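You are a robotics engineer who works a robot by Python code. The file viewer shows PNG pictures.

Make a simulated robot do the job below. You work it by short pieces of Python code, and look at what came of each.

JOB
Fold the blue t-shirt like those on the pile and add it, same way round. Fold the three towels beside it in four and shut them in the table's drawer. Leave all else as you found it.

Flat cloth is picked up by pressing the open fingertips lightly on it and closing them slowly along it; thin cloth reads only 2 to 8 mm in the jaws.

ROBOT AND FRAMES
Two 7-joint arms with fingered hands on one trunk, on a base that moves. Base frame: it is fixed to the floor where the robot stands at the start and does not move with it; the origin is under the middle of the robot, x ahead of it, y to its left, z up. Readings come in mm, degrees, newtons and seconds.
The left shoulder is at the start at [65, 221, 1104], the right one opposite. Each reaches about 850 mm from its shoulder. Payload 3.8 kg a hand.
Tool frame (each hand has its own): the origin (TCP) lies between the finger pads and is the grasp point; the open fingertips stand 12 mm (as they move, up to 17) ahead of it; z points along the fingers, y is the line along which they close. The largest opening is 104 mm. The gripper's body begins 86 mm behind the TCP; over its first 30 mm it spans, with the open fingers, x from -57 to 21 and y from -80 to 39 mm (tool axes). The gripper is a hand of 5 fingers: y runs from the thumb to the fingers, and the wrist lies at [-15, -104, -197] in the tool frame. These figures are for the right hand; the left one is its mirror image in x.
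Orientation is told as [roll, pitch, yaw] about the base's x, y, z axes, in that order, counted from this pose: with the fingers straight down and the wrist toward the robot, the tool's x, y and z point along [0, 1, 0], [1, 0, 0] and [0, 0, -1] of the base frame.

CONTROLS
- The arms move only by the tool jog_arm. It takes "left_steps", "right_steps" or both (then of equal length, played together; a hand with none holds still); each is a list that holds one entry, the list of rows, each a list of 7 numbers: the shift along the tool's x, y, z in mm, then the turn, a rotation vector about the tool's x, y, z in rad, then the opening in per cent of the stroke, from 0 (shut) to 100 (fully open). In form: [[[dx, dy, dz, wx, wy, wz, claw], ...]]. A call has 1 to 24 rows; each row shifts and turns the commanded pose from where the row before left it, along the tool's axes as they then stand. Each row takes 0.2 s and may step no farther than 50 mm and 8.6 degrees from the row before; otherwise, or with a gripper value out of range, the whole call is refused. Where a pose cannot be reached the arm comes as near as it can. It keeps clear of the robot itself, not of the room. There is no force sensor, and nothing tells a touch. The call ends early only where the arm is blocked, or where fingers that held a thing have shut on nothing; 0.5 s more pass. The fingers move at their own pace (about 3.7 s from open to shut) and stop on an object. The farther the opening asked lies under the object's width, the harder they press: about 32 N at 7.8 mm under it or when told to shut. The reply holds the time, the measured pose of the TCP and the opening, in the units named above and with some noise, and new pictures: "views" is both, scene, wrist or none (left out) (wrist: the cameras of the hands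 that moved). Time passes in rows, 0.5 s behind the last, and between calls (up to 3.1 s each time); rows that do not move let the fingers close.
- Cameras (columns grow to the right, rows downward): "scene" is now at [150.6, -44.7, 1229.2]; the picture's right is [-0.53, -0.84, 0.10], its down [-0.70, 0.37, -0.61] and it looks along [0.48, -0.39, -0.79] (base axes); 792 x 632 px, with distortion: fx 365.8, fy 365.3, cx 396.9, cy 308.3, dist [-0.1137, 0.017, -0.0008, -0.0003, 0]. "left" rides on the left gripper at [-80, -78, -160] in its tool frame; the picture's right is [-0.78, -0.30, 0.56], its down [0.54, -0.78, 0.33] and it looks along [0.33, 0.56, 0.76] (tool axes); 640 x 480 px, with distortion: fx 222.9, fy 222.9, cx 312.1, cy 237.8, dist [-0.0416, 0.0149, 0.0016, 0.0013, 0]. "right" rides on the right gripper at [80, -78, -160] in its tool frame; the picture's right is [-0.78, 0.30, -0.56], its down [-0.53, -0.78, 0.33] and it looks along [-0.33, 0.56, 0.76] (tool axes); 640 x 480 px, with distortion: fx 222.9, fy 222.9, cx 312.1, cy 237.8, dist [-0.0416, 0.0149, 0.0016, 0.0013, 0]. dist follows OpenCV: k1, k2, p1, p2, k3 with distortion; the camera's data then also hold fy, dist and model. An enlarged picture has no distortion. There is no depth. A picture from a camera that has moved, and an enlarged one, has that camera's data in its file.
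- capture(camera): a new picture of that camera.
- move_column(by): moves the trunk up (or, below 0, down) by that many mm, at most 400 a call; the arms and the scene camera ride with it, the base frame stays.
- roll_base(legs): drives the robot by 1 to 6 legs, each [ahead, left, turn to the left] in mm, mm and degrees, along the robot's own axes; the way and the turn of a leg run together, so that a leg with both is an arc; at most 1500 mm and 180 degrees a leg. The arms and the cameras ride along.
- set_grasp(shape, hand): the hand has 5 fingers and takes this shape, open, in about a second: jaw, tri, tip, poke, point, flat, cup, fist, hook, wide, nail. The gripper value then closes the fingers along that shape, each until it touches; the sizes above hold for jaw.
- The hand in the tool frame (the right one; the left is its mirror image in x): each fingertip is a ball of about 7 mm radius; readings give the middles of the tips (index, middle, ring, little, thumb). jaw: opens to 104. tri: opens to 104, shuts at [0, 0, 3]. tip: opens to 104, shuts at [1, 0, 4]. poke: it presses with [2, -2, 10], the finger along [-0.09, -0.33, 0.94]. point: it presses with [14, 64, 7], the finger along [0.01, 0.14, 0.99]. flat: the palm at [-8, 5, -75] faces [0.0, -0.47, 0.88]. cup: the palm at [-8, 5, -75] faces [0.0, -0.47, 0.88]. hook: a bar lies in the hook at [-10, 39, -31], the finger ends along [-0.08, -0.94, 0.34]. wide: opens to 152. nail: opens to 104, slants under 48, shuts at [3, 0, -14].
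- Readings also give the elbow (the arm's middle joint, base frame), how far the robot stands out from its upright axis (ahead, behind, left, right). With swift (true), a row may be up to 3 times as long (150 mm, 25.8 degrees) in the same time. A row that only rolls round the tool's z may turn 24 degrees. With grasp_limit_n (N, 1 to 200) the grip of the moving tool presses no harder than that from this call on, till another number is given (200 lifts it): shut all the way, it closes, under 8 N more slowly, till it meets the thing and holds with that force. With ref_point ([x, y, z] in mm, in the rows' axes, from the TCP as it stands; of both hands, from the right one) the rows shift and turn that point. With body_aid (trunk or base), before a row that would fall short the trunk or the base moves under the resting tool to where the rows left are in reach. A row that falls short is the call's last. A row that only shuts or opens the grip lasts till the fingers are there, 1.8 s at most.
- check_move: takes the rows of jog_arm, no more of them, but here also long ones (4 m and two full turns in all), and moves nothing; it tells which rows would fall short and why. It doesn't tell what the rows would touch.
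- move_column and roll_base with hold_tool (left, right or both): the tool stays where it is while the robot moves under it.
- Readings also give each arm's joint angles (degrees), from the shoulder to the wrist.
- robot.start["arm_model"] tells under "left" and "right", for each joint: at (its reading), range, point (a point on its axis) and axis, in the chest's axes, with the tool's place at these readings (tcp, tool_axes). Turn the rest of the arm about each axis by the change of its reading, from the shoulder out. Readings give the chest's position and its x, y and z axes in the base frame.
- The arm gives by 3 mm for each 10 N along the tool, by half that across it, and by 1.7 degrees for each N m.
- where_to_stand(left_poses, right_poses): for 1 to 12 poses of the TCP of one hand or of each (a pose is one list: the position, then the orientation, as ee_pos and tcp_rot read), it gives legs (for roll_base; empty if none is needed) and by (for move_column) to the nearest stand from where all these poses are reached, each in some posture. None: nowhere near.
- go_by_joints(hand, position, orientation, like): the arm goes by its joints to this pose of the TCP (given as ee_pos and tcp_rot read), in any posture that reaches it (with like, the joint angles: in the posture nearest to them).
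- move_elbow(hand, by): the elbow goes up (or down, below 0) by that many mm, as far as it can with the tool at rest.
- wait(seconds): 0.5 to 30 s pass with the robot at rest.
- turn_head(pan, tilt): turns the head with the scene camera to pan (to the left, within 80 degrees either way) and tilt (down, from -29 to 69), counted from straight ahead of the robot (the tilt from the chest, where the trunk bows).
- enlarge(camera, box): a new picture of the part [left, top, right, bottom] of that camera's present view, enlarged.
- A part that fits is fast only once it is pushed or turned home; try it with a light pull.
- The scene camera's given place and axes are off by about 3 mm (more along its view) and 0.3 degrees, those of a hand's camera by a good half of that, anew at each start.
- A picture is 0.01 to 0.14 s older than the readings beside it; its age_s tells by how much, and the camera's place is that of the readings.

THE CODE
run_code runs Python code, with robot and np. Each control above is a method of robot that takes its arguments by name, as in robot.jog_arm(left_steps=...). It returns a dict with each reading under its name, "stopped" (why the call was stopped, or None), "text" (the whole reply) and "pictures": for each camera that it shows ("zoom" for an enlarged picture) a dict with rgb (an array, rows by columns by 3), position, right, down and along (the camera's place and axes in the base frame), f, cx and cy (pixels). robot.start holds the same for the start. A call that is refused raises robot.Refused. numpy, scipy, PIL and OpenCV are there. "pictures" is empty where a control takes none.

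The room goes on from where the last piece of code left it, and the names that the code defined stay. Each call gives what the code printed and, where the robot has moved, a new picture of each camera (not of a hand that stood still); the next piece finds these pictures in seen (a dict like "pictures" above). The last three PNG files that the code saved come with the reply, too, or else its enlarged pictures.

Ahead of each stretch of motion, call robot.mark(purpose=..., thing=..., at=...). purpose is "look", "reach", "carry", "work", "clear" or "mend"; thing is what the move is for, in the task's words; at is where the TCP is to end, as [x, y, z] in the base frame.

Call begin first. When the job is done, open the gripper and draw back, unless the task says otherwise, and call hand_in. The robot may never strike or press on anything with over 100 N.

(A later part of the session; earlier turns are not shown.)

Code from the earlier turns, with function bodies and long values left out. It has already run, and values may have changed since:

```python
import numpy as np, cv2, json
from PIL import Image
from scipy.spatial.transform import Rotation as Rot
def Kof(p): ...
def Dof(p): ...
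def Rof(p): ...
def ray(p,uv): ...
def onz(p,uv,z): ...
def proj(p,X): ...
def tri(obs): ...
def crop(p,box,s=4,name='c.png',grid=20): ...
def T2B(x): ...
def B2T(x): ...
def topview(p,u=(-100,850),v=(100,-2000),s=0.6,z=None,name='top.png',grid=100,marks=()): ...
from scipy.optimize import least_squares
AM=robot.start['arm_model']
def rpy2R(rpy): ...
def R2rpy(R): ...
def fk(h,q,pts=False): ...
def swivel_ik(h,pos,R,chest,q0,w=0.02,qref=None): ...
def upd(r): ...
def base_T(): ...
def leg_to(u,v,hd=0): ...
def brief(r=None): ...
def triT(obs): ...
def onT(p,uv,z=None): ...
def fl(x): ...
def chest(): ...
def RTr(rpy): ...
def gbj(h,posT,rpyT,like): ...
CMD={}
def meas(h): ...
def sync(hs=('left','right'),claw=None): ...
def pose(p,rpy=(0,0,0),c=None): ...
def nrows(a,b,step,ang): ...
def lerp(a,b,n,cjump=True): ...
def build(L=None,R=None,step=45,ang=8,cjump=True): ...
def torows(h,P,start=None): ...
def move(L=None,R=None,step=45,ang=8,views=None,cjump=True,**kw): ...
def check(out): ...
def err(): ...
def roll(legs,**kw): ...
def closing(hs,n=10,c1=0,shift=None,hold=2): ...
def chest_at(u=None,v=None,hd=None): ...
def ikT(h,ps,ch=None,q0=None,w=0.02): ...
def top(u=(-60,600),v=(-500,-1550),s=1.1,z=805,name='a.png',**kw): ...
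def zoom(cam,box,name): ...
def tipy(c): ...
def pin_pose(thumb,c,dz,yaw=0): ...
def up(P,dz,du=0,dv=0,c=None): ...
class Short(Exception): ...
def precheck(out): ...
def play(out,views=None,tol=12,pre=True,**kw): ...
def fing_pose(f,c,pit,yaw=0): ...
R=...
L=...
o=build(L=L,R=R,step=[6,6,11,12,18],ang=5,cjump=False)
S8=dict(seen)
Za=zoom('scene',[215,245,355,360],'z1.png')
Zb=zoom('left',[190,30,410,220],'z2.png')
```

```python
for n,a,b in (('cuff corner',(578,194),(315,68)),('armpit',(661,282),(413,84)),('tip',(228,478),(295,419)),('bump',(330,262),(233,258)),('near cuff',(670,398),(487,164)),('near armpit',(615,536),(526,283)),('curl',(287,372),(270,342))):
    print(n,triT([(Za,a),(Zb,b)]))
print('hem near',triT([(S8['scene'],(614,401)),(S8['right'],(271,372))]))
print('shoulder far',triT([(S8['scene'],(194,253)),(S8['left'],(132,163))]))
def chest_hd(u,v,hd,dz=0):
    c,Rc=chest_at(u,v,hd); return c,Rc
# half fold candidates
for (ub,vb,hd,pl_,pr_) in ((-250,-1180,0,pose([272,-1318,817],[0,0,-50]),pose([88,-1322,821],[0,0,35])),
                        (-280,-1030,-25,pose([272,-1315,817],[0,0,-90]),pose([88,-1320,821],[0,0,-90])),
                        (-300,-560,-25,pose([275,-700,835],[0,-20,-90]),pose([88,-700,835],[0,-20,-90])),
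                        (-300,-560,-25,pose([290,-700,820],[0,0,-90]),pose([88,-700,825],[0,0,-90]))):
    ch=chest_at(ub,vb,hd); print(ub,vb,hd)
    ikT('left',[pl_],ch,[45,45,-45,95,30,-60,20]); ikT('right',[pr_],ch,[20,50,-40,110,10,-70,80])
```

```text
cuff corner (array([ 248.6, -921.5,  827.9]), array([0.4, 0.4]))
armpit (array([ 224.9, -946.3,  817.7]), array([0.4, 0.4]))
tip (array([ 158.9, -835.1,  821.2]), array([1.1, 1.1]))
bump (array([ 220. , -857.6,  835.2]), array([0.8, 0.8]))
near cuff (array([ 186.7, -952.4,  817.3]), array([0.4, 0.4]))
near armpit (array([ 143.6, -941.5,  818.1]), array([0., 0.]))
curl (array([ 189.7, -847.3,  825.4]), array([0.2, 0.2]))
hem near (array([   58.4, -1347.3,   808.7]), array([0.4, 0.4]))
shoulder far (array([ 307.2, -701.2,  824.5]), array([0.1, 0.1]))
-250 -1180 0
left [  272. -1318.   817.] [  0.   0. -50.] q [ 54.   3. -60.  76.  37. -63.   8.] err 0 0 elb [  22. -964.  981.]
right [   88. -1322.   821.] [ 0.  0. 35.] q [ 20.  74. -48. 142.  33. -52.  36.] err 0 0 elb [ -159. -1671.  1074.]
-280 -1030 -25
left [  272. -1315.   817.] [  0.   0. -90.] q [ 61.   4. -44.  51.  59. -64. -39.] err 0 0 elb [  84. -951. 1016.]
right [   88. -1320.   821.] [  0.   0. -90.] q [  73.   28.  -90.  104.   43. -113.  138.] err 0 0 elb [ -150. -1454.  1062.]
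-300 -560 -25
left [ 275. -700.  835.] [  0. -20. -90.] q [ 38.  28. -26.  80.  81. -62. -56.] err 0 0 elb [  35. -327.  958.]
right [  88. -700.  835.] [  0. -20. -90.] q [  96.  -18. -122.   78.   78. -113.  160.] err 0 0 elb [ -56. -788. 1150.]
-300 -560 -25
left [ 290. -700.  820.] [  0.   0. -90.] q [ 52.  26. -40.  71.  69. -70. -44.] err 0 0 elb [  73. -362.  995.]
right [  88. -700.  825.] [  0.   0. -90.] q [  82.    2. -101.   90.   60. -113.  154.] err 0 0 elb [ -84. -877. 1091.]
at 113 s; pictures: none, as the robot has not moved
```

```python
def chest_m(u,v,hd,z):
    x=25-0.3*(z-1110.8); tilt=11-0.06*(z-1110.8)
    Rz=Rot.from_euler('z',hd,degrees=True).as_matrix()
    return Rz@[x,0,z]+[u,v,0],Rz@Rot.from_euler('y',tilt,degrees=True).as_matrix()
def best_ik(h,P,ch,seeds=None,zmin=900):
    c,Rc=ch; pc=Rc.T@(P[0]-c); Rr=Rc.T@P[1]; rg=np.array(AM[h]['range']); mid=rg.mean(1); hw=(rg[:,1]-rg[:,0])/2
    def f(q):
        p,Rt,pts=fk(h,q,True); ez=(c+Rc@pts[3])[2]
        return np.r_[p-pc,200*Rot.from_matrix(Rt@Rr.T).as_rotvec(),0.5*((q-mid)/hw)**6,0.02*max(0,zmin+30-ez)]
    best=None
    for q0 in (seeds or ([45,45,-45,95,30,-60,30],[30,90,-60,110,0,-60,90])):
        s=least_squares(f,np.array(q0,float),bounds=(rg[:,0],rg[:,1]),max_nfev=60); e=f(s.x)
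        m=np.min(np.minimum(s.x-rg[:,0],rg[:,1]-s.x)); er=np.linalg.norm(e[:6])
        sc=m-5*er
        if best is None or sc>best[0]: best=(sc,s.x,er,c+Rc@fk(h,s.x,True)[2][3])
    return best
def show(h,P,ch):
    sc,q,er,el=best_ik(h,P,ch); print('  ',h,P[0].round(),R2rpy(P[1]).round(),'margin',round(sc),'q',q.round(),'elb',el.round())
for z in (1174,1260):
  for hd in (-35,-45):
    print('z',z,'hd',hd)
    ch=chest_m(-280,-1020,hd,z); show('left',pose([272,-1315,817],[0,0,-90]),ch)
    for y in (-90,-70): show('right',pose([88,-1320,821],[0,0,y]),ch)
    ch=chest_m(-300,-470,hd,z); show('left',pose([290,-700,817],[0,0,-100]),ch)
    for y in (-90,-70): show('right',pose([88,-700,821],[0,0,y]),ch)
```

```text
z 1174 hd -35
   left [  272. -1315.   817.] [  0.   0. -90.] margin 50 q [ 68.  27. -67.  66.  78. -53. -27.] elb [ 145. -915. 1045.]
   right [   88. -1320.   821.] [  0.   0. -90.] margin 16 q [  91.   13. -108.   94.   58.  -99.  140.] elb [ -156. -1424.  1130.]
   right [   88. -1320.   821.] [  0.   0. -70.] margin 11 q [  69.   22.  -86.  103.   29. -104.  111.] elb [ -214. -1438.  1038.]
   left [ 290. -700.  817.] [   0.    0. -100.] margin 58 q [ 71.  35. -71.  62.  97. -56. -50.] elb [ 138. -332. 1065.]
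   right [  88. -700.  821.] [  0.   0. -90.] margin 16 q [  94.   -0. -112.   86.   66.  -99.  145.] elb [-135. -820. 1141.]
   right [  88. -700.  821.] [  0.   0. -70.] margin 9 q [  73.   10.  -91.   96.   33. -106.  118.] elb [-184. -848. 1047.]
z 1174 hd -45
   left [  272. -1315.   817.] [  0.   0. -90.] margin 65 q [ 71.  46. -77.  79.  85. -45. -18.] elb [ 187. -903. 1077.]
   right [   88. -1320.   821.] [  0.   0. -90.] margin 10 q [  79.    3.  -96.   84.   44. -105.  127.] elb [ -197. -1395.  1076.]
   right [   88. -1320.   821.] [  0.   0. -70.] margin 22 q [  84.    9. -102.   94.   42.  -93.  116.] elb [ -215. -1422.  1097.]
   left [ 290. -700.  817.] [   0.    0. -100.] margin 61 q [ 62.  52. -63.  76.  95. -54. -45.] elb [ 161. -317. 1064.]
   right [  88. -700.  821.] [  0.   0. -90.] margin 12 q [  87.  -11. -106.   77.   58. -101.  136.] elb [-171. -796. 1113.]
   right [  88. -700.  821.] [  0.   0. -70.] margin 20 q [  85.   -3. -104.   88.   46.  -95.  121.] elb [-193. -826. 1103.]
z 1260 hd -35
   left [  272. -1315.   817.] [  0.   0. -90.] margin 34 q [ 60.  12. -64.  36.  85. -46. -48.] elb [  92. -965. 1115.]
   right [   88. -1320.   821.] [  0.   0. -90.] margin 14 q [  57.   11.  -87.   77.   27. -100.  124.] elb [ -207. -1371.  1094.]
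   right [   88. -1320.   821.] [  0.   0. -70.] margin 21 q [ 48.  17. -77.  87.  12. -94. 102.] elb [ -250. -1380.  1063.]
   left [ 290. -700.  817.] [   0.    0. -100.] margin 26 q [ 61.  15. -58.  28.  93. -57. -72.] elb [  83. -403. 1123.]
   right [  88. -700.  821.] [  0.   0. -90.] margin 10 q [  51.   -1.  -80.   69.   17. -105.  122.] elb [-208. -760. 1070.]
   right [  88. -700.  821.] [  0.   0. -70.] margin 18 q [ 48.   6. -81.  80.  11. -97. 106.] elb [-234. -787. 1060.]
z 1260 hd -45
   left [  272. -1315.   817.] [  0.   0. -90.] margin 55 q [ 58.  34. -73.  57.  89. -40. -34.] elb [ 144. -934. 1122.]
   right [   88. -1320.   821.] [  0.   0. -90.] margin 18 q [ 57.  -2. -87.  67.  22. -97. 116.] elb [ -226. -1331.  1092.]
   right [   88. -1320.   821.] [  0.   0. -70.] margin 26 q [ 53.   6. -84.  78.  15. -89. 100.] elb [ -261. -1353.  1075.]
   left [ 290. -700.  817.] [   0.    0. -100.] margin 51 q [ 48.  35. -50.  53.  88. -55. -60.] elb [ 115. -359. 1099.]
   right [  88. -700.  821.] [  0.   0. -90.] margin 10 q [ 55. -13. -89.  58.  22. -99. 120.] elb [-217. -731. 1093.]
   right [  88. -700.  821.] [  0.   0. -70.] margin 18 q [ 51.  -5. -85.  71.  13. -92. 103.] elb [-250. -758. 1071.]
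at 113 s; pictures: none, as the robot has not moved
```

```python
def pinF_pose(f,c,dz,yaw=0):   # fingers pinned, thumb dz higher
    d=2*tipy(c); th=np.degrees(np.arcsin(np.clip((dz-0.5)/d,-1,1)))
    return fing_pose(f,c,th,yaw)
fp=[272,-838,811.]
a=pinF_pose(fp,12,6,20)
robot.mark(purpose="mend",thing="blue t-shirt",at=fl(T2B(a[0])))
Rpre=pose([92,-1321,870],[0,-3.8,90],45)
mid=lerp(CMD['right'],Rpre,2)[0]
o=build(L=[up(a,52,-5),a],R=[(mid[0]+[0,0,15],mid[1],45),Rpre],step=[30,12],ang=8)
r=play(o); err()
cs=np.linspace(12,100,18)[1:]
r=play({'left':[pinF_pose(fp,c,min(9,6+(c-12)/8),20) for c in cs]}); err()
p=top()
```

```text
left meas-cmd [ 0.4 -0.1  0.5] deg [-0.3 -0.2  0.2] open 13.3 tips [[-5.8, 12.9, 4.0], [11.2, 13.2, 3.6], [28.2, 13.6, 0.8], [43.6, 16.3, -11.6], [0.2, -14.0, 2.9]]
  right meas-cmd [-0.   0.9  0.4] deg [ 0.  -0.3  0.3] open 46.2 tips [[6.3, 29.8, 3.8], [-10.8, 31.2, 4.6], [-29.1, 30.8, 0.7], [-42.8, 33.3, -12.7], [-0.6, -31.6, 3.0]]
  left meas-cmd [ 0.3  0.3 -0.1] deg [-0.1 -0.2  0.2] open 104.0 tips [[-5.9, 58.7, 3.1], [11.1, 62.6, 4.3], [27.0, 59.7, -0.1], [43.8, 57.0, -20.0], [-0.2, -59.0, 2.4]]
  right meas-cmd [0.2 0.7 0.1] deg [ 0.  -0.1  0.1] open 46.2 tips [[6.3, 29.8, 3.8], [-10.8, 31.2, 4.6], [-29.1, 30.8, 0.7], [-42.8, 33.3, -12.7], [-0.6, -31.6, 3.0]]
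at 120 s; pictures: scene, right, left, a.png
```

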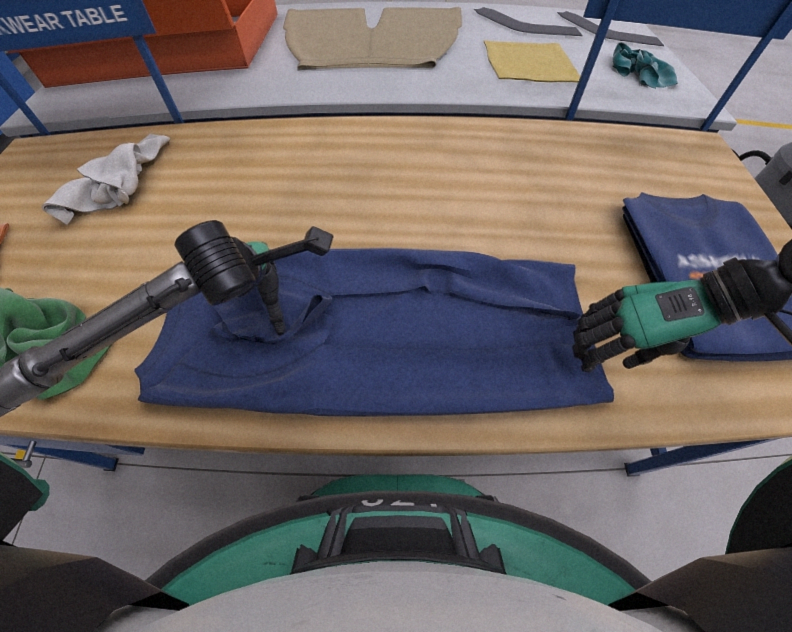

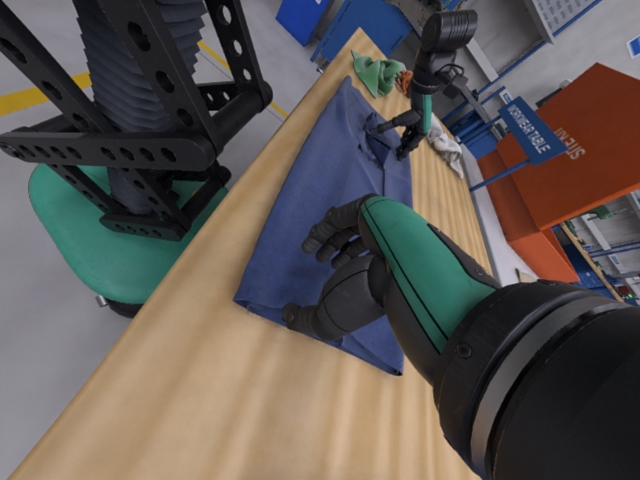

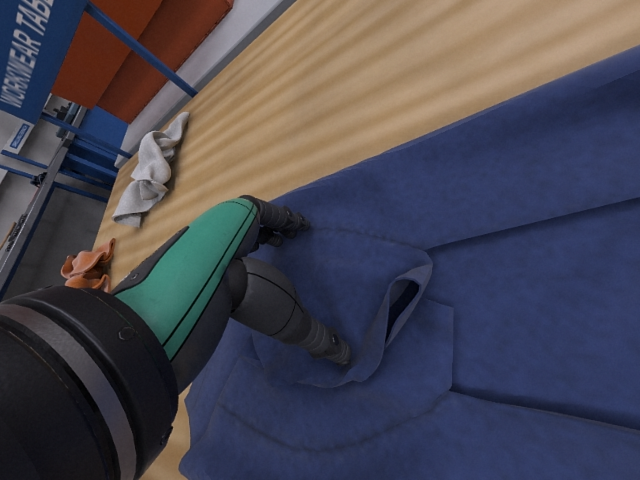

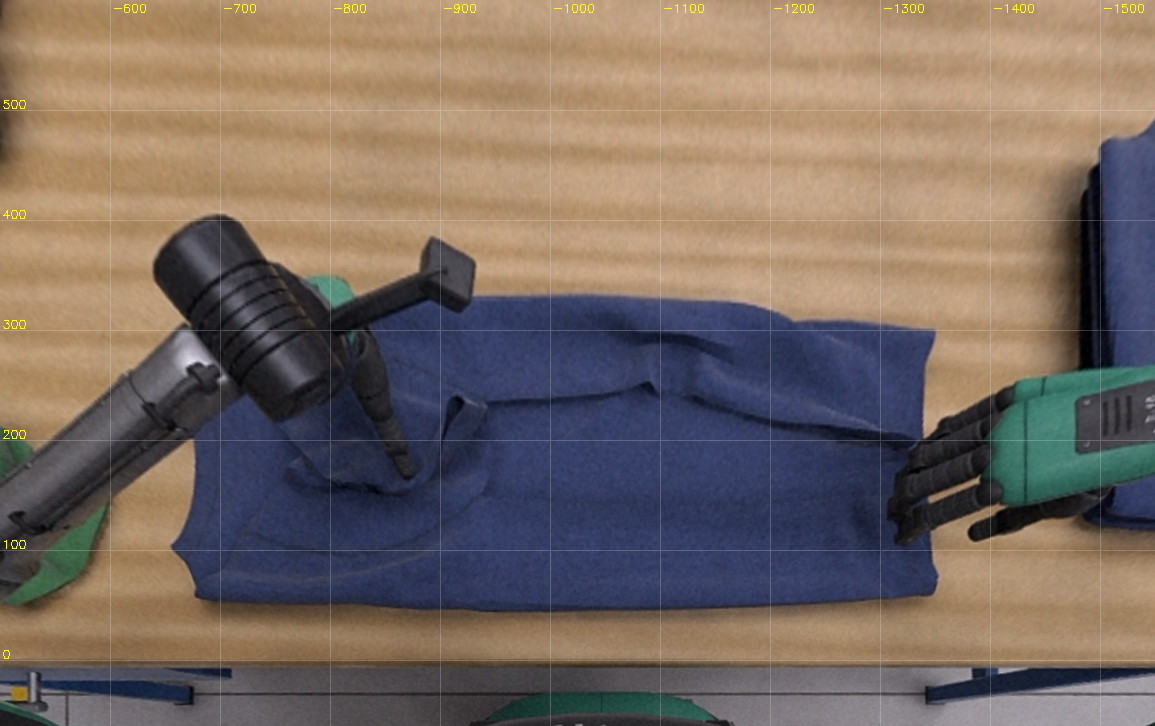

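```python
S9=dict(seen)
print('knee',triT([(S9['right'],(262,95)),(S8['left'],(452,272))]),triT([(S9['right'],(200,152)),(S8['left'],(640,190))]))
def thumb_pose(t,c,pit,yaw=0):
    R=Rot.from_euler('z',yaw,degrees=True).as_matrix()@rpy2R([0,pit,0])
    return (np.array(t,float)-R@[0,-tipy(c),3.0],R,c)
Lpre=pose([255,-1315,868],[0,3.3,-90],45)
robot.mark(purpose="mend",thing="blue t-shirt",at=fl(T2B([175,-885,830])))
o=build(L=[thumb_pose([150,-890,820],100,-5,22),thumb_pose([112,-915,820],100,-5,24),thumb_pose([116,-925,870],80,0,15)],step=[8,12,18])
r=play(o)
robot.mark(purpose="reach",thing="blue t-shirt",at=fl(T2B(Lpre[0])))
r=move(L=[pose([245,-1130,900],[0,0,-45],45),Lpre],step=40); err()
p=top()
```

```text
knee (array([ -70.9, -931.6,  741.2]), array([8.2, 8.2])) (array([  -80.4, -1148.1,   729.4]), array([0.7, 0.7]))
  left meas-cmd [1.1 0.8 2.2] deg [-0.2 -0.2 -0. ] open 46.9 tips [[-6.2, 30.0, 4.2], [10.9, 29.8, 4.4], [27.1, 31.3, -0.5], [41.6, 32.9, -12.1], [0.0, -32.6, 2.4]]
  right meas-cmd [0.4 1.3 0.3] deg [-0.1 -0.1  0.1] open 46.2 tips [[6.3, 29.8, 3.8], [-10.8, 31.2, 4.6], [-29.1, 30.8, 0.7], [-42.8, 33.3, -12.7], [-0.6, -31.6, 3.0]]
at 126 s; pictures: scene, left, a.png
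```

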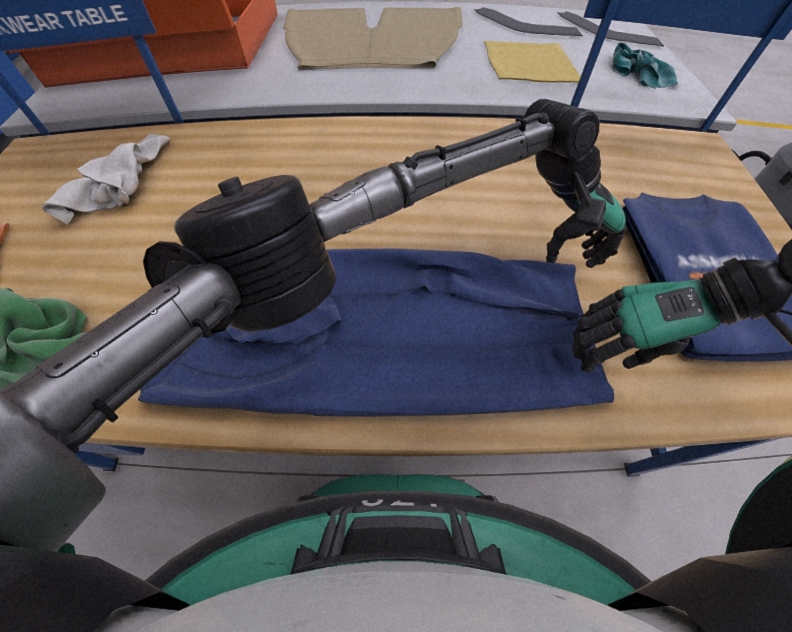

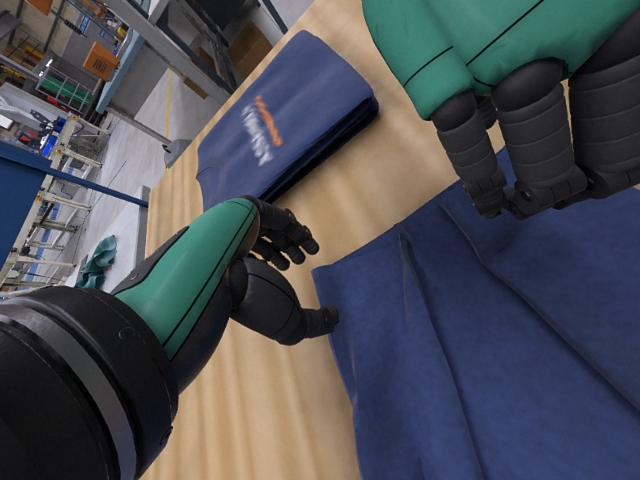

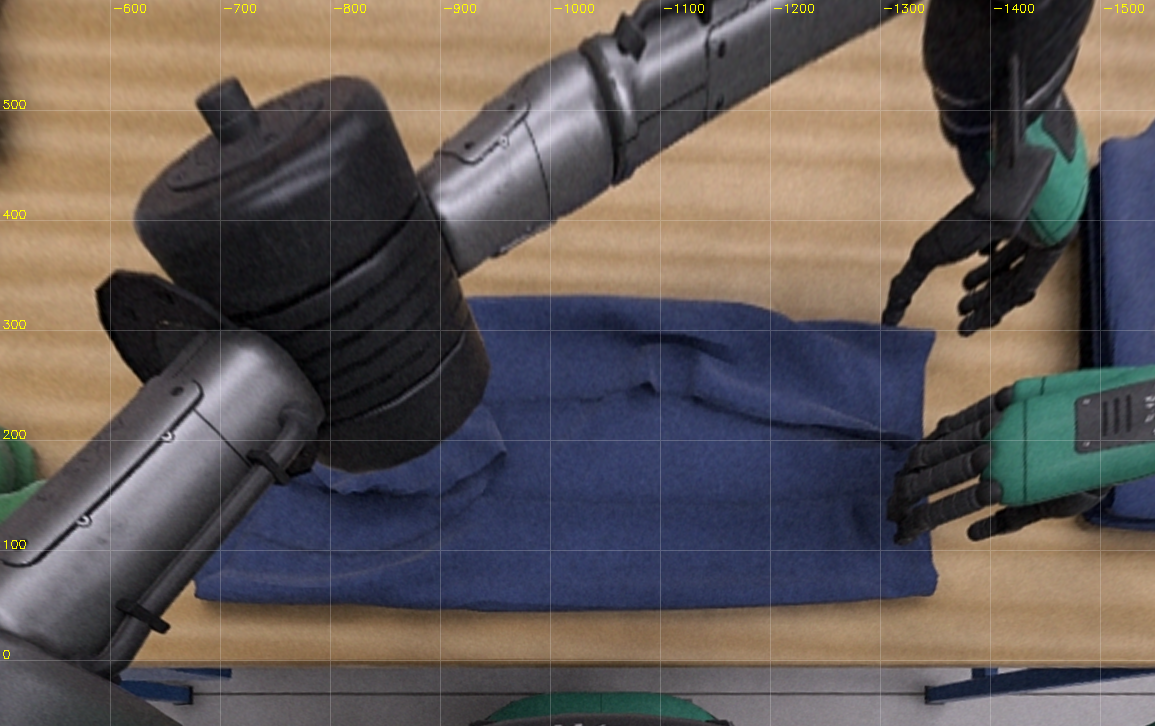

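```python
pl=seen['left']; pr=robot.capture(camera='right')['pictures']['right']
print([onT(pl,uv,808) for uv in ((313,270),(355,254),(400,226),(440,196))],[onT(pr,uv,812) for uv in ((234,299),(280,324),(350,353),(401,375))])
robot.mark(purpose="reach",thing="blue t-shirt",at=fl(T2B([255,-1315,810])))
r=move(L=[pose([255,-1315,830],[0,3.3,-90]),pose([255,-1315,810.5],[0,3.3,-90])],R=[pose([92,-1319,835],[0,-3.8,90]),pose([92,-1319,815.5],[0,-3.8,90])],step=[20,7]); err()
```

```text
[array([  286.7, -1352.6,   808. ]), array([  231.2, -1341.9,   808. ]), array([  175.6, -1342.3,   808. ]), array([  129.1, -1347.1,   808. ])] [array([   55.2, -1345.1,   812. ]), array([  108.2, -1346.8,   812. ]), array([  205.5, -1341.5,   812. ]), array([  299.8, -1337.8,   812. ])]
  left meas-cmd [ 0.9 -1.   5.7] deg [-0.8 -0.4  0.1] open 46.9 tips [[-6.2, 30.0, 4.2], [11.2, 28.8, 3.1], [27.1, 31.3, -0.5], [41.6, 32.9, -12.1], [0.0, -32.6, 2.4]]
  right meas-cmd [0.1 0.7 2.1] deg [-0.2 -0.3  0.1] open 46.6 tips [[6.3, 29.8, 3.8], [-10.8, 31.2, 4.6], [-29.1, 30.8, 0.7], [-42.8, 33.3, -12.7], [-0.6, -31.6, 3.0]]
at 128 s; pictures: scene, right, left
```

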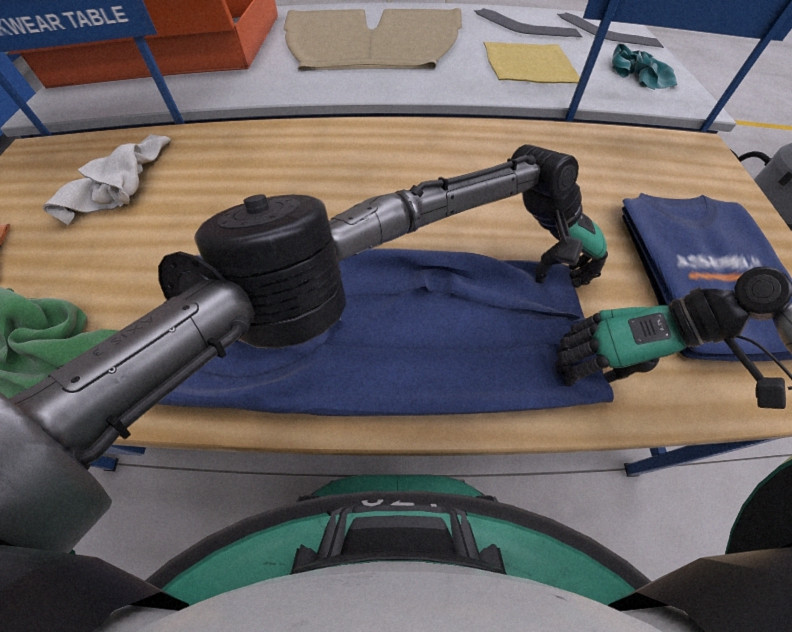

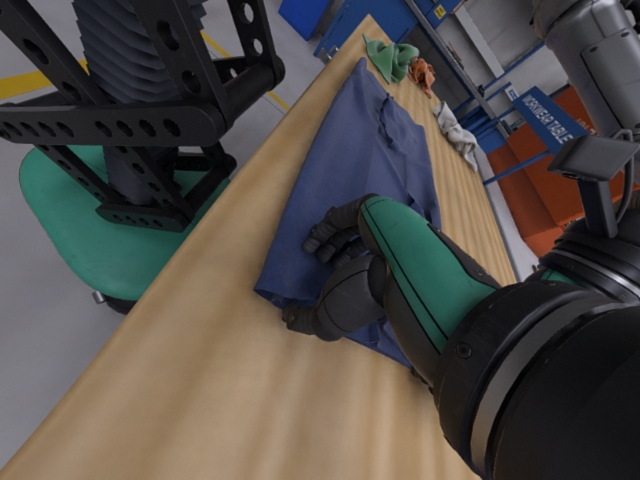

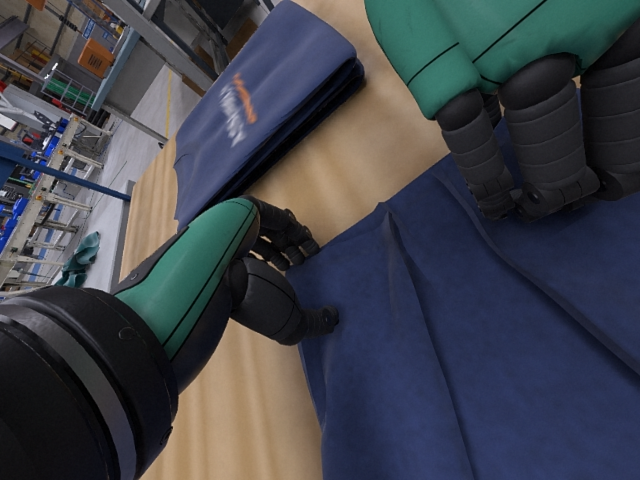

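```python
robot.mark(purpose="work",thing="blue t-shirt",at=fl(T2B([255,-1270,850])))
o=closing(('left','right'),n=10,hold=3,shift={'left':[0,20,0],'right':[0,18,0]})
o['left']=[up(P,2.5) for P in o['left']]
r=play(o,grasp_limit_n=12); err()
r=move(L=[pose([255,-1292,830],[0,0,-90]),pose([255,-1272,858],[0,0,-90])],R=[pose([92,-1298,835],[0,0,90]),pose([92,-1278,862],[0,0,90])],step=[8,14]); err()
z=zoom('left',[230,150,500,370],'z2.png'); z=zoom('right',[200,190,440,400],'z3.png')
```

```text
left meas-cmd [ 0.5 -0.2  3. ] deg [-0.4 -0.2  0.1] open 9.9 tips [[-6.1, 10.1, 3.7], [10.3, 12.6, 2.2], [27.8, 7.4, 1.0], [43.0, 9.5, -12.5], [-1.5, -6.5, 1.2]]
  right meas-cmd [0.  0.1 1.8] deg [ 0.  -0.2  0.1] open 13.6 tips [[5.0, 12.3, 3.5], [-11.3, 13.7, 2.9], [-28.1, 10.9, 0.1], [-42.2, 10.5, -11.5], [0.8, -8.0, 1.3]]
  left meas-cmd [1.2 1.  1.2] deg [-0.3 -0.3  0.2] open 8.5 tips [[-6.1, 10.1, 3.7], [11.5, 10.3, 2.7], [27.1, 5.7, 0.5], [42.7, 6.6, -12.0], [-1.5, -6.5, 1.2]]
  right meas-cmd [-0.4  0.8 -0.3] deg [ 0.  -0.1  0.1] open 9.2 tips [[5.7, 11.7, 3.5], [-11.8, 11.7, 4.1], [-27.4, 8.2, 0.5], [-42.0, 9.2, -12.4], [1.8, -7.4, 0.8]]
at 133 s; pictures: scene, right, left, z2.png, z3.png
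```

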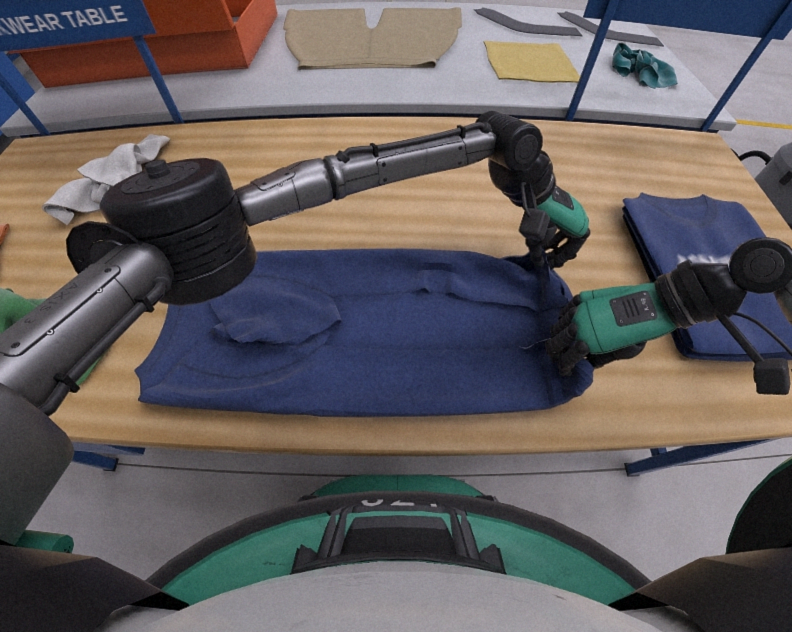

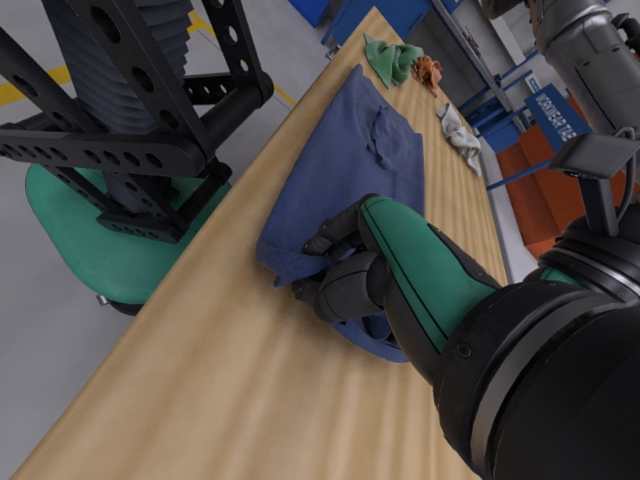

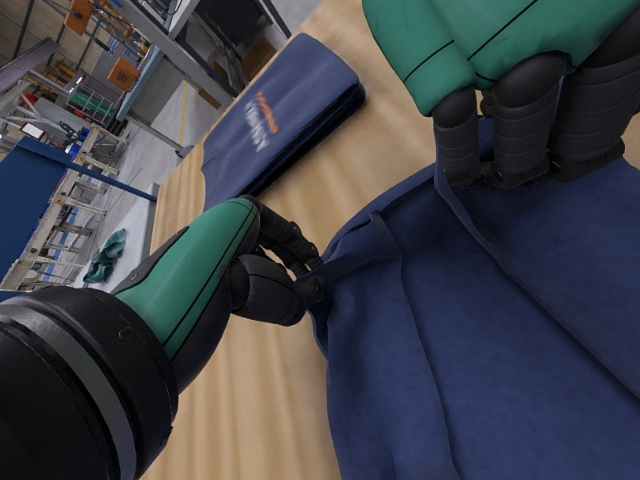

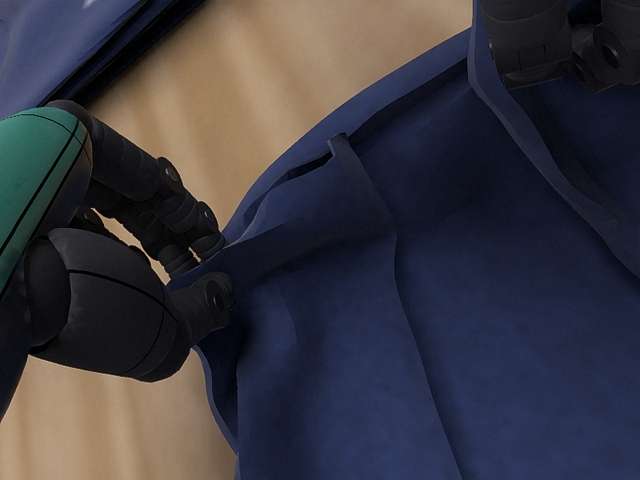

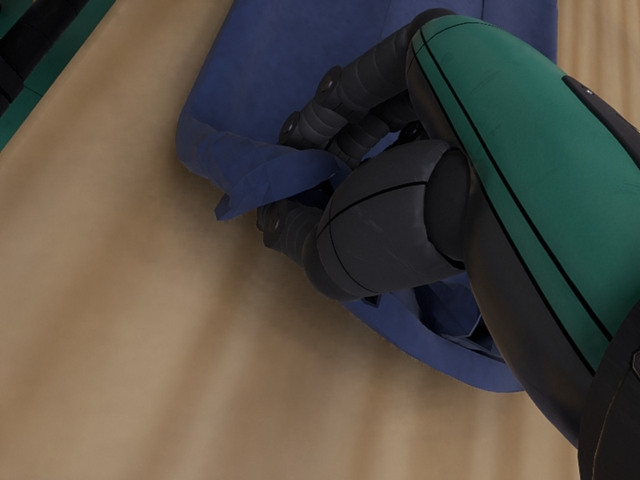

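```python
def HF(v,z,t): return pose([258,v+3,z-3],[0,-t,-90]),pose([91,v-3,z+2],[0,t,90])
robot.mark(purpose="work",thing="blue t-shirt",at=fl(T2B([258,-760,852])))
W=[HF(-1222,895,0),HF(-1160,950,3),HF(-1090,998,8)]
r=move(L=[w[0] for w in W],R=[w[1] for w in W],step=26)
r=roll([[0,170,0]]); brief()
W=[HF(-865,952,15),HF(-805,895,22),HF(-760,855,27)]
r=move(L=[w[0] for w in W],R=[w[1] for w in W],step=22); err()
p=top()
```

```text
t 137.9 stopped None base(T) [-206.  -880.3    0. ] chest z 1173.3
  left T [ 258.8 -921.4  995.9] rpyT [  0.4  -8.1 -90.3] open 8.5 q [ 83.  34. -72.  98. 102. -62. -32.] elb [  93. -523. 1115.]
  right T [  90.9 -926.9 1000.2] rpyT [ 0.   8.1 89.7] open 8.8 q [ 53.  36. -39. 136.  82. -99.  -7.] elb [   33. -1258.  1013.]
  left meas-cmd [ 0.  -1.4  0.3] deg [0.4 0.  0.2] open 8.5 tips [[-6.0, 9.3, 4.0], [11.4, 11.1, 3.2], [27.0, 7.1, 1.1], [42.7, 6.6, -12.0], [-1.1, -5.2, -0.3]]
  right meas-cmd [-0.1 -1.9  0.2] deg [ 0.1 -0.1 -0.1] open 8.8 tips [[6.3, 11.2, 3.9], [-11.0, 11.0, 2.6], [-26.4, 6.4, 0.8], [-42.0, 9.2, -12.4], [2.2, -8.1, 0.1]]
at 141 s; pictures: scene, right, left, a.png
```

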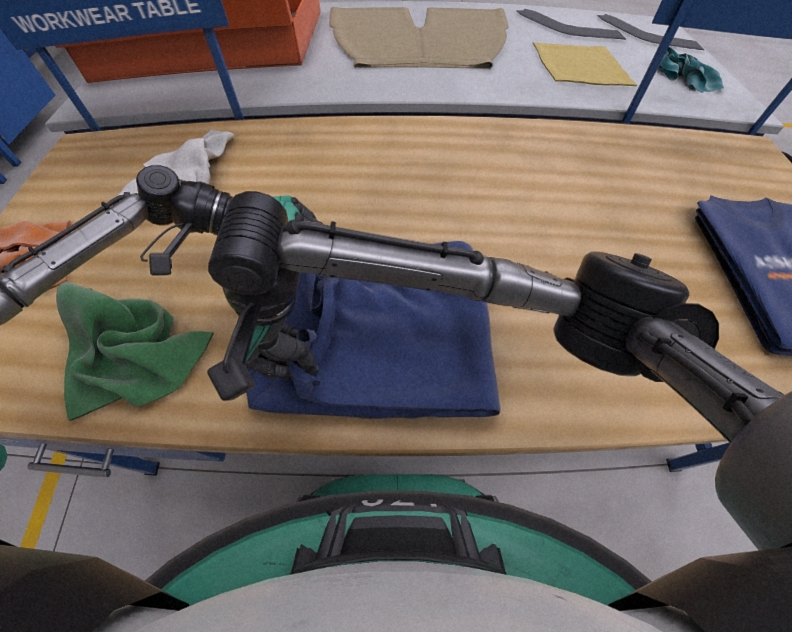

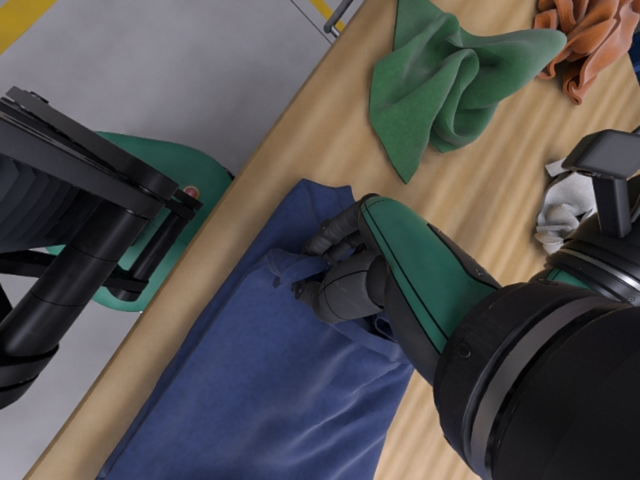

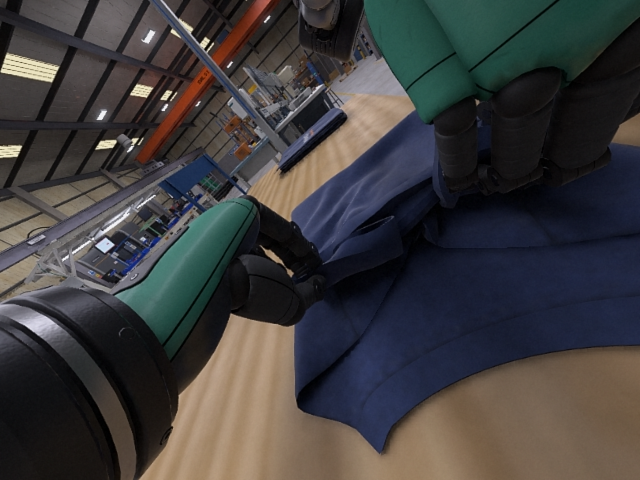

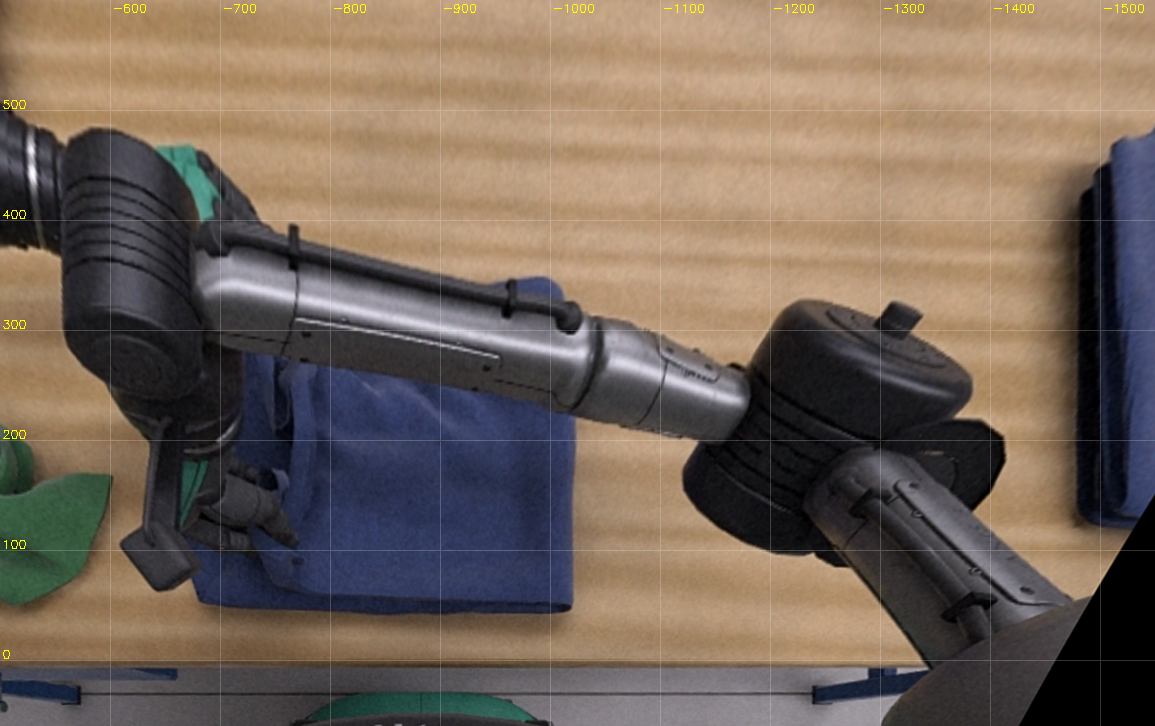

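```python
robot.mark(purpose="work",thing="blue t-shirt",at=fl(T2B([258,-735,838])))
w=HF(-738,842,27); r=move(L=[w[0]],R=[w[1]],step=12)
# trailing digit: left fingers, right thumb
fL=CMD['left'][0]+CMD['left'][1]@[0,10,4]; tR=CMD['right'][0]+CMD['right'][1]@[0,-8,1]; print(fL,tR)
robot.mark(purpose="clear",thing="blue t-shirt",at=fl(T2B([258,-650,880])))
L=[fing_pose([258,-748,838],24,-10,-90),fing_pose([258,-744,831],40,10,-90),fing_pose([258,-715,828],40,14,-90),fing_pose([258,-672,826],40,14,-90),fing_pose([262,-665,880],45,10,-90)]
R=[thumb_pose([91,-753,842],24,10,90),thumb_pose([93,-748,835],40,-10,90),thumb_pose([95,-718,831],40,-14,90),thumb_pose([95,-675,829],40,-14,90),thumb_pose([95,-668,885],45,-10,85)]
o=build(L=L,R=R,step=[6,6,11,12,20],ang=5,cjump=False); print(len(o['left']))
r=play(o); brief()
```

```text
[ 258.  -745.7  840. ] [  91.  -748.6  846.7]
18
t 146.1 stopped None base(T) [-205.9 -880.5   -0.1] chest z 1173.5
  left T [ 261.5 -636.   890.5] rpyT [  0.2  10.2 -90. ] open 46.9 q [ 71.  63. -68.  99. 101. -75. -60.] elb [ -15. -412. 1111.]
  right T [  98.6 -639.   893.4] rpyT [  0.1 -10.1  85. ] open 46.6 q [ 50.   2. -70. 104.  46. -65.  -1.] elb [   48. -1085.   964.]
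at 146 s; pictures: scene, right, left
```

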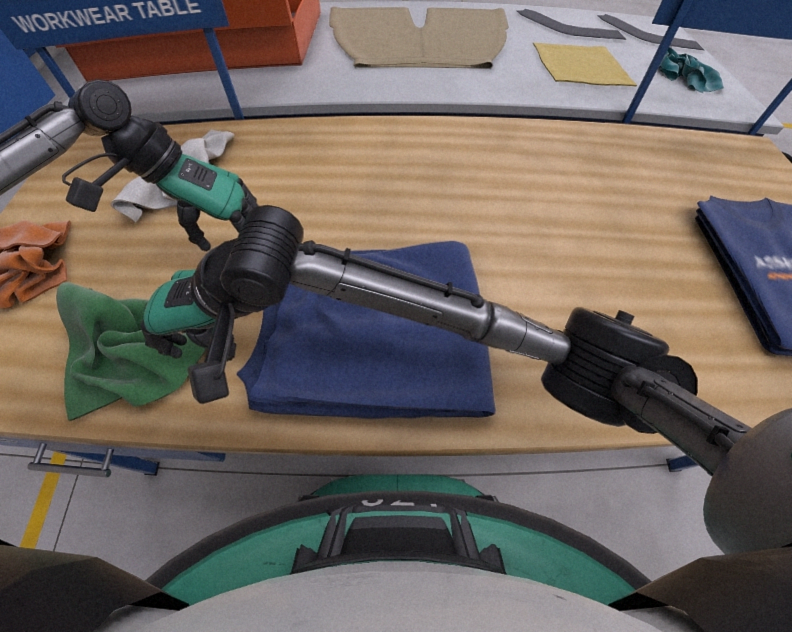

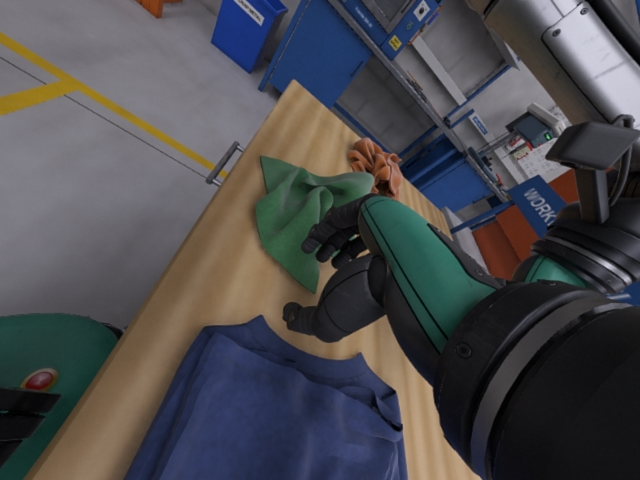

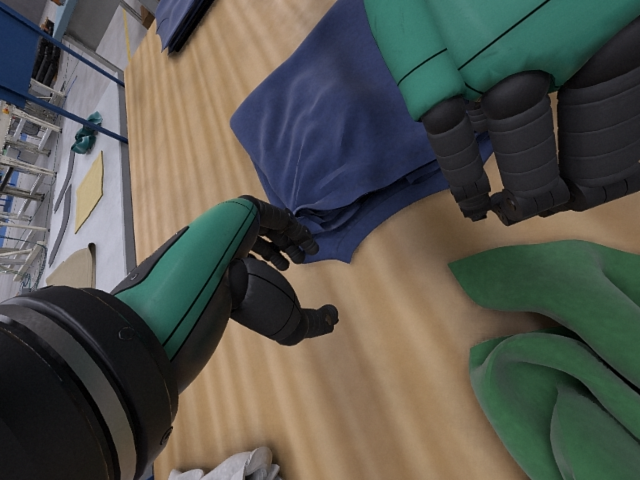

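```python
S10=dict(seen)
Zr=zoom('right',[150,290,430,480],'z1.png'); Zl=zoom('left',[240,130,470,290],'z2.png')
a=topview(S10['right'],u=(0,380),v=(-600,-1050),s=1.6,z=815,name=None,grid=50); b=topview(S10['left'],u=(0,380),v=(-600,-1050),s=1.6,z=812,name=None,grid=50)
Image.fromarray(np.hstack([a,b])).save('a.png')
```

```text
at 146 s; pictures: z1.png, z2.png, a.png
```

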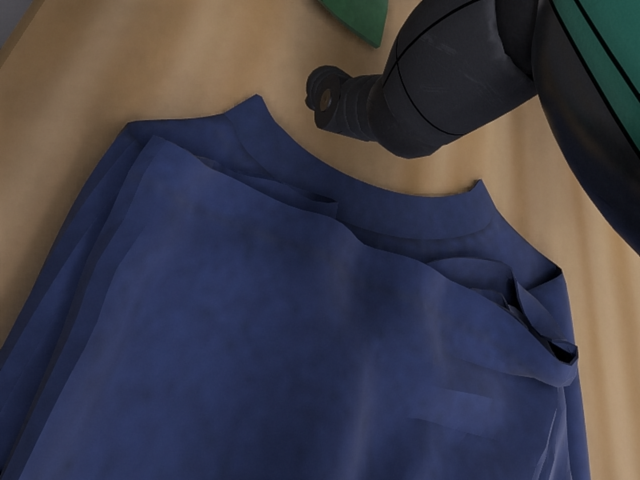

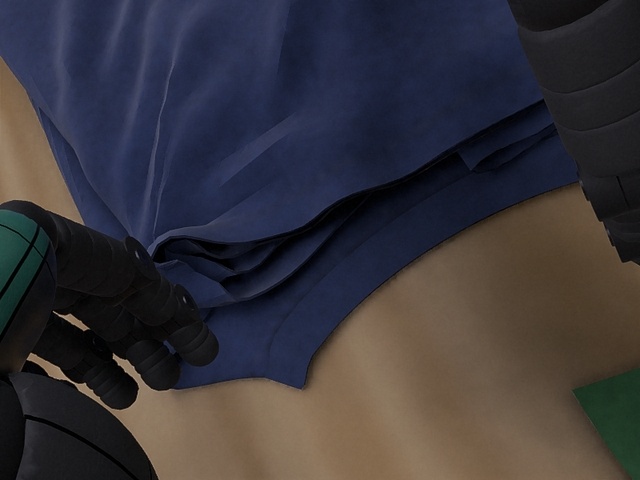

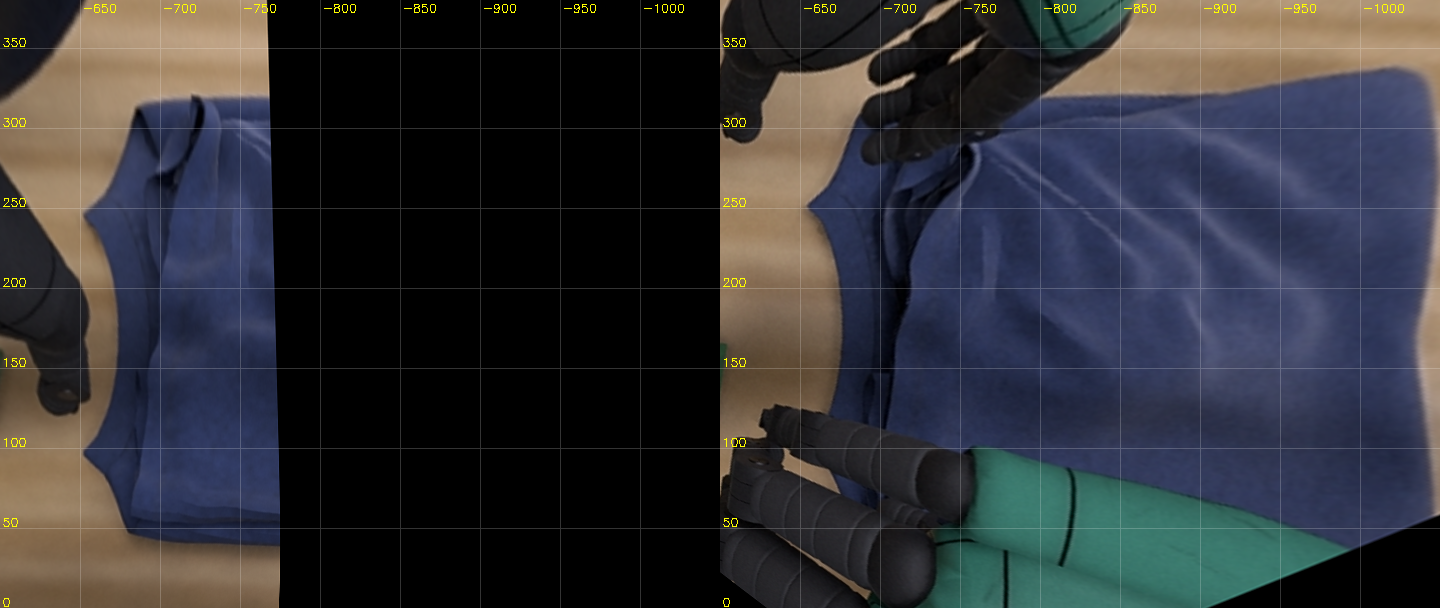

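```python
def Rz(a): return Rot.from_euler('z',a,degrees=True).as_matrix()
def Rh(h,yaw,pit=0,out=0):
    # yaw about z, pitch (+ = thumb up), out = wrist leans outward (little-finger side down)
    s=1 if h=='right' else -1
    return Rz(yaw)@rpy2R([0,pit,0])@Rot.from_euler('y',s*out,degrees=True).as_matrix()
print(Rh('right',0,0,10)@[0,0,-1],Rh('left',0,0,10)@[0,0,-1])
gL=pose([282,-978,817],Rh('left',-108,8,5)); gR=pose([95,-978,822],Rh('right',-70,8,5))
for z in (1234,1280):
  for (ub,vb,hd) in ((-270,-680,-35),(-270,-740,-45),(-270,-660,-45),(-270,-700,-55)):
    print(z,ub,vb,hd); ch=chest_m(ub,vb,hd,z); show('left',gL,ch); show('right',gR,ch)
```

```text
[ 0.  -0.2  1. ] [0.  0.2 1. ]
1234 -270 -680 -35
   left [ 282. -978.  817.] [  -5.    8. -108.] margin -56 q [ 74.  -0. -86.  11. 113. -61. -71.] elb [  88. -698. 1136.]
   right [  95. -978.  822.] [  5.   8. -70.] margin 25 q [ 58.  24. -82.  96.  28. -90. 108.] elb [ -242. -1084.  1071.]
1234 -270 -740 -45
   left [ 282. -978.  817.] [  -5.    8. -108.] margin 52 q [ 59.  37. -64.  58.  91. -63. -52.] elb [ 165. -644. 1101.]
   right [  95. -978.  822.] [  5.   8. -70.] margin 24 q [ 59.   7. -88.  88.  27. -91. 109.] elb [ -239. -1091.  1067.]
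1234 -270 -660 -45
   left [ 282. -978.  817.] [  -5.    8. -108.] margin 24 q [ 67.  14. -60.  26.  87. -65. -62.] elb [ 127. -678. 1116.]
   right [  95. -978.  822.] [  5.   8. -70.] margin 30 q [ 60.  14. -84.  86.  28. -85. 101.] elb [ -264. -1038.  1073.]
1234 -270 -700 -55
   left [ 282. -978.  817.] [  -5.    8. -108.] margin 56 q [ 56.  47. -63.  63.  94. -59. -48.] elb [ 191. -632. 1109.]
   right [  95. -978.  822.] [  5.   8. -70.] margin 22 q [ 65.  -1. -94.  78.  33. -82. 103.] elb [ -261. -1040.  1092.]
1280 -270 -680 -35
   left [ 282. -978.  817.] [  -5.    8. -108.] margin -161 q [ 64.  -1. -57.  11.  83. -56. -74.] elb [  70. -686. 1164.]
   right [  95. -978.  822.] [  5.   8. -70.] margin 31 q [ 47.  20. -77.  86.  20. -84. 103.] elb [ -257. -1050.  1087.]
1280 -270 -740 -45
   left [ 282. -978.  817.] [  -5.    8. -108.] margin 39 q [ 53.  26. -55.  41.  85. -63. -63.] elb [ 132. -678. 1126.]
   right [  95. -978.  822.] [  5.   8. -70.] margin 27 q [ 53.   4. -89.  78.  23. -84. 107.] elb [ -248. -1064.  1099.]
1280 -270 -660 -45
   left [ 282. -978.  817.] [  -5.    8. -108.] margin -79 q [ 67.   8. -87.  11. 118. -55. -73.] elb [  94. -696. 1162.]
   right [  95. -978.  822.] [  5.   8. -70.] margin 33 q [ 48.  10. -77.  75.  19. -79.  95.] elb [-276. -997. 1087.]
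1280 -270 -700 -55
   left [ 282. -978.  817.] [  -5.    8. -108.] margin 46 q [ 48.  36. -51.  48.  86. -61. -57.] elb [ 157. -657. 1124.]
   right [  95. -978.  822.] [  5.   8. -70.] margin 19 q [ 54.  -4. -89.  68.  24. -77.  98.] elb [ -271. -1000.  1106.]
at 146 s; pictures: none, as the robot has not moved
```

```python
def leg_to(u,v,hd=0):
    bu,bv,bh=base_T(); th=np.radians(hd-bh); d=Rz(-bh-(hd-bh)/2)@[u-bu,v-bv,0]/np.sinc(th/2/np.pi)
    return [float(d[0]),float(d[1]),float(hd-bh)]
robot.mark(purpose="reach",thing="blue t-shirt",at=fl(T2B([95,-978,890])))
r=upd(robot.move_column(by=66)); sync()
r=roll([leg_to(-275,-715,-45)]); brief()
o=build(L=[up(gL,75,c=60)],R=[up(gR,75,c=60)],step=30); print(precheck(o)[1])
```

```text
t 150.1 stopped None base(T) [-275.2 -720.   -46.3] chest z 1240.8
  left T [ 227.2 -885.9  955.7] rpyT [   0.2   10.1 -136. ] open 46.9 q [ 49.  53. -43.  94.  89. -87. -60.] elb [ 170. -543. 1121.]
  right T [ 111.7 -770.4  959.5] rpyT [  0.1 -10.2  39. ] open 46.6 q [ 46.   1. -68. 101.  48. -65.  -4.] elb [ -254. -1028.  1033.]
every row is in reach
left fingertips at the last pose, as now bent (base frame): [[438.0, -1072.0, 885.0], [451.0, -1084.0, 883.0], [463.0, -1095.0, 886.0], [473.0, -1109.0, 896.0], [483.0, -1031.0, 894.0]]
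right fingertips at the last pose, as now bent (base frame): [[295.0, -1010.0, 890.0], [278.0, -1010.0, 888.0], [262.0, -1009.0, 891.0], [245.0, -1011.0, 901.0], [292.0, -950.0, 899.0]]
at 150 s; pictures: scene, right, left
```

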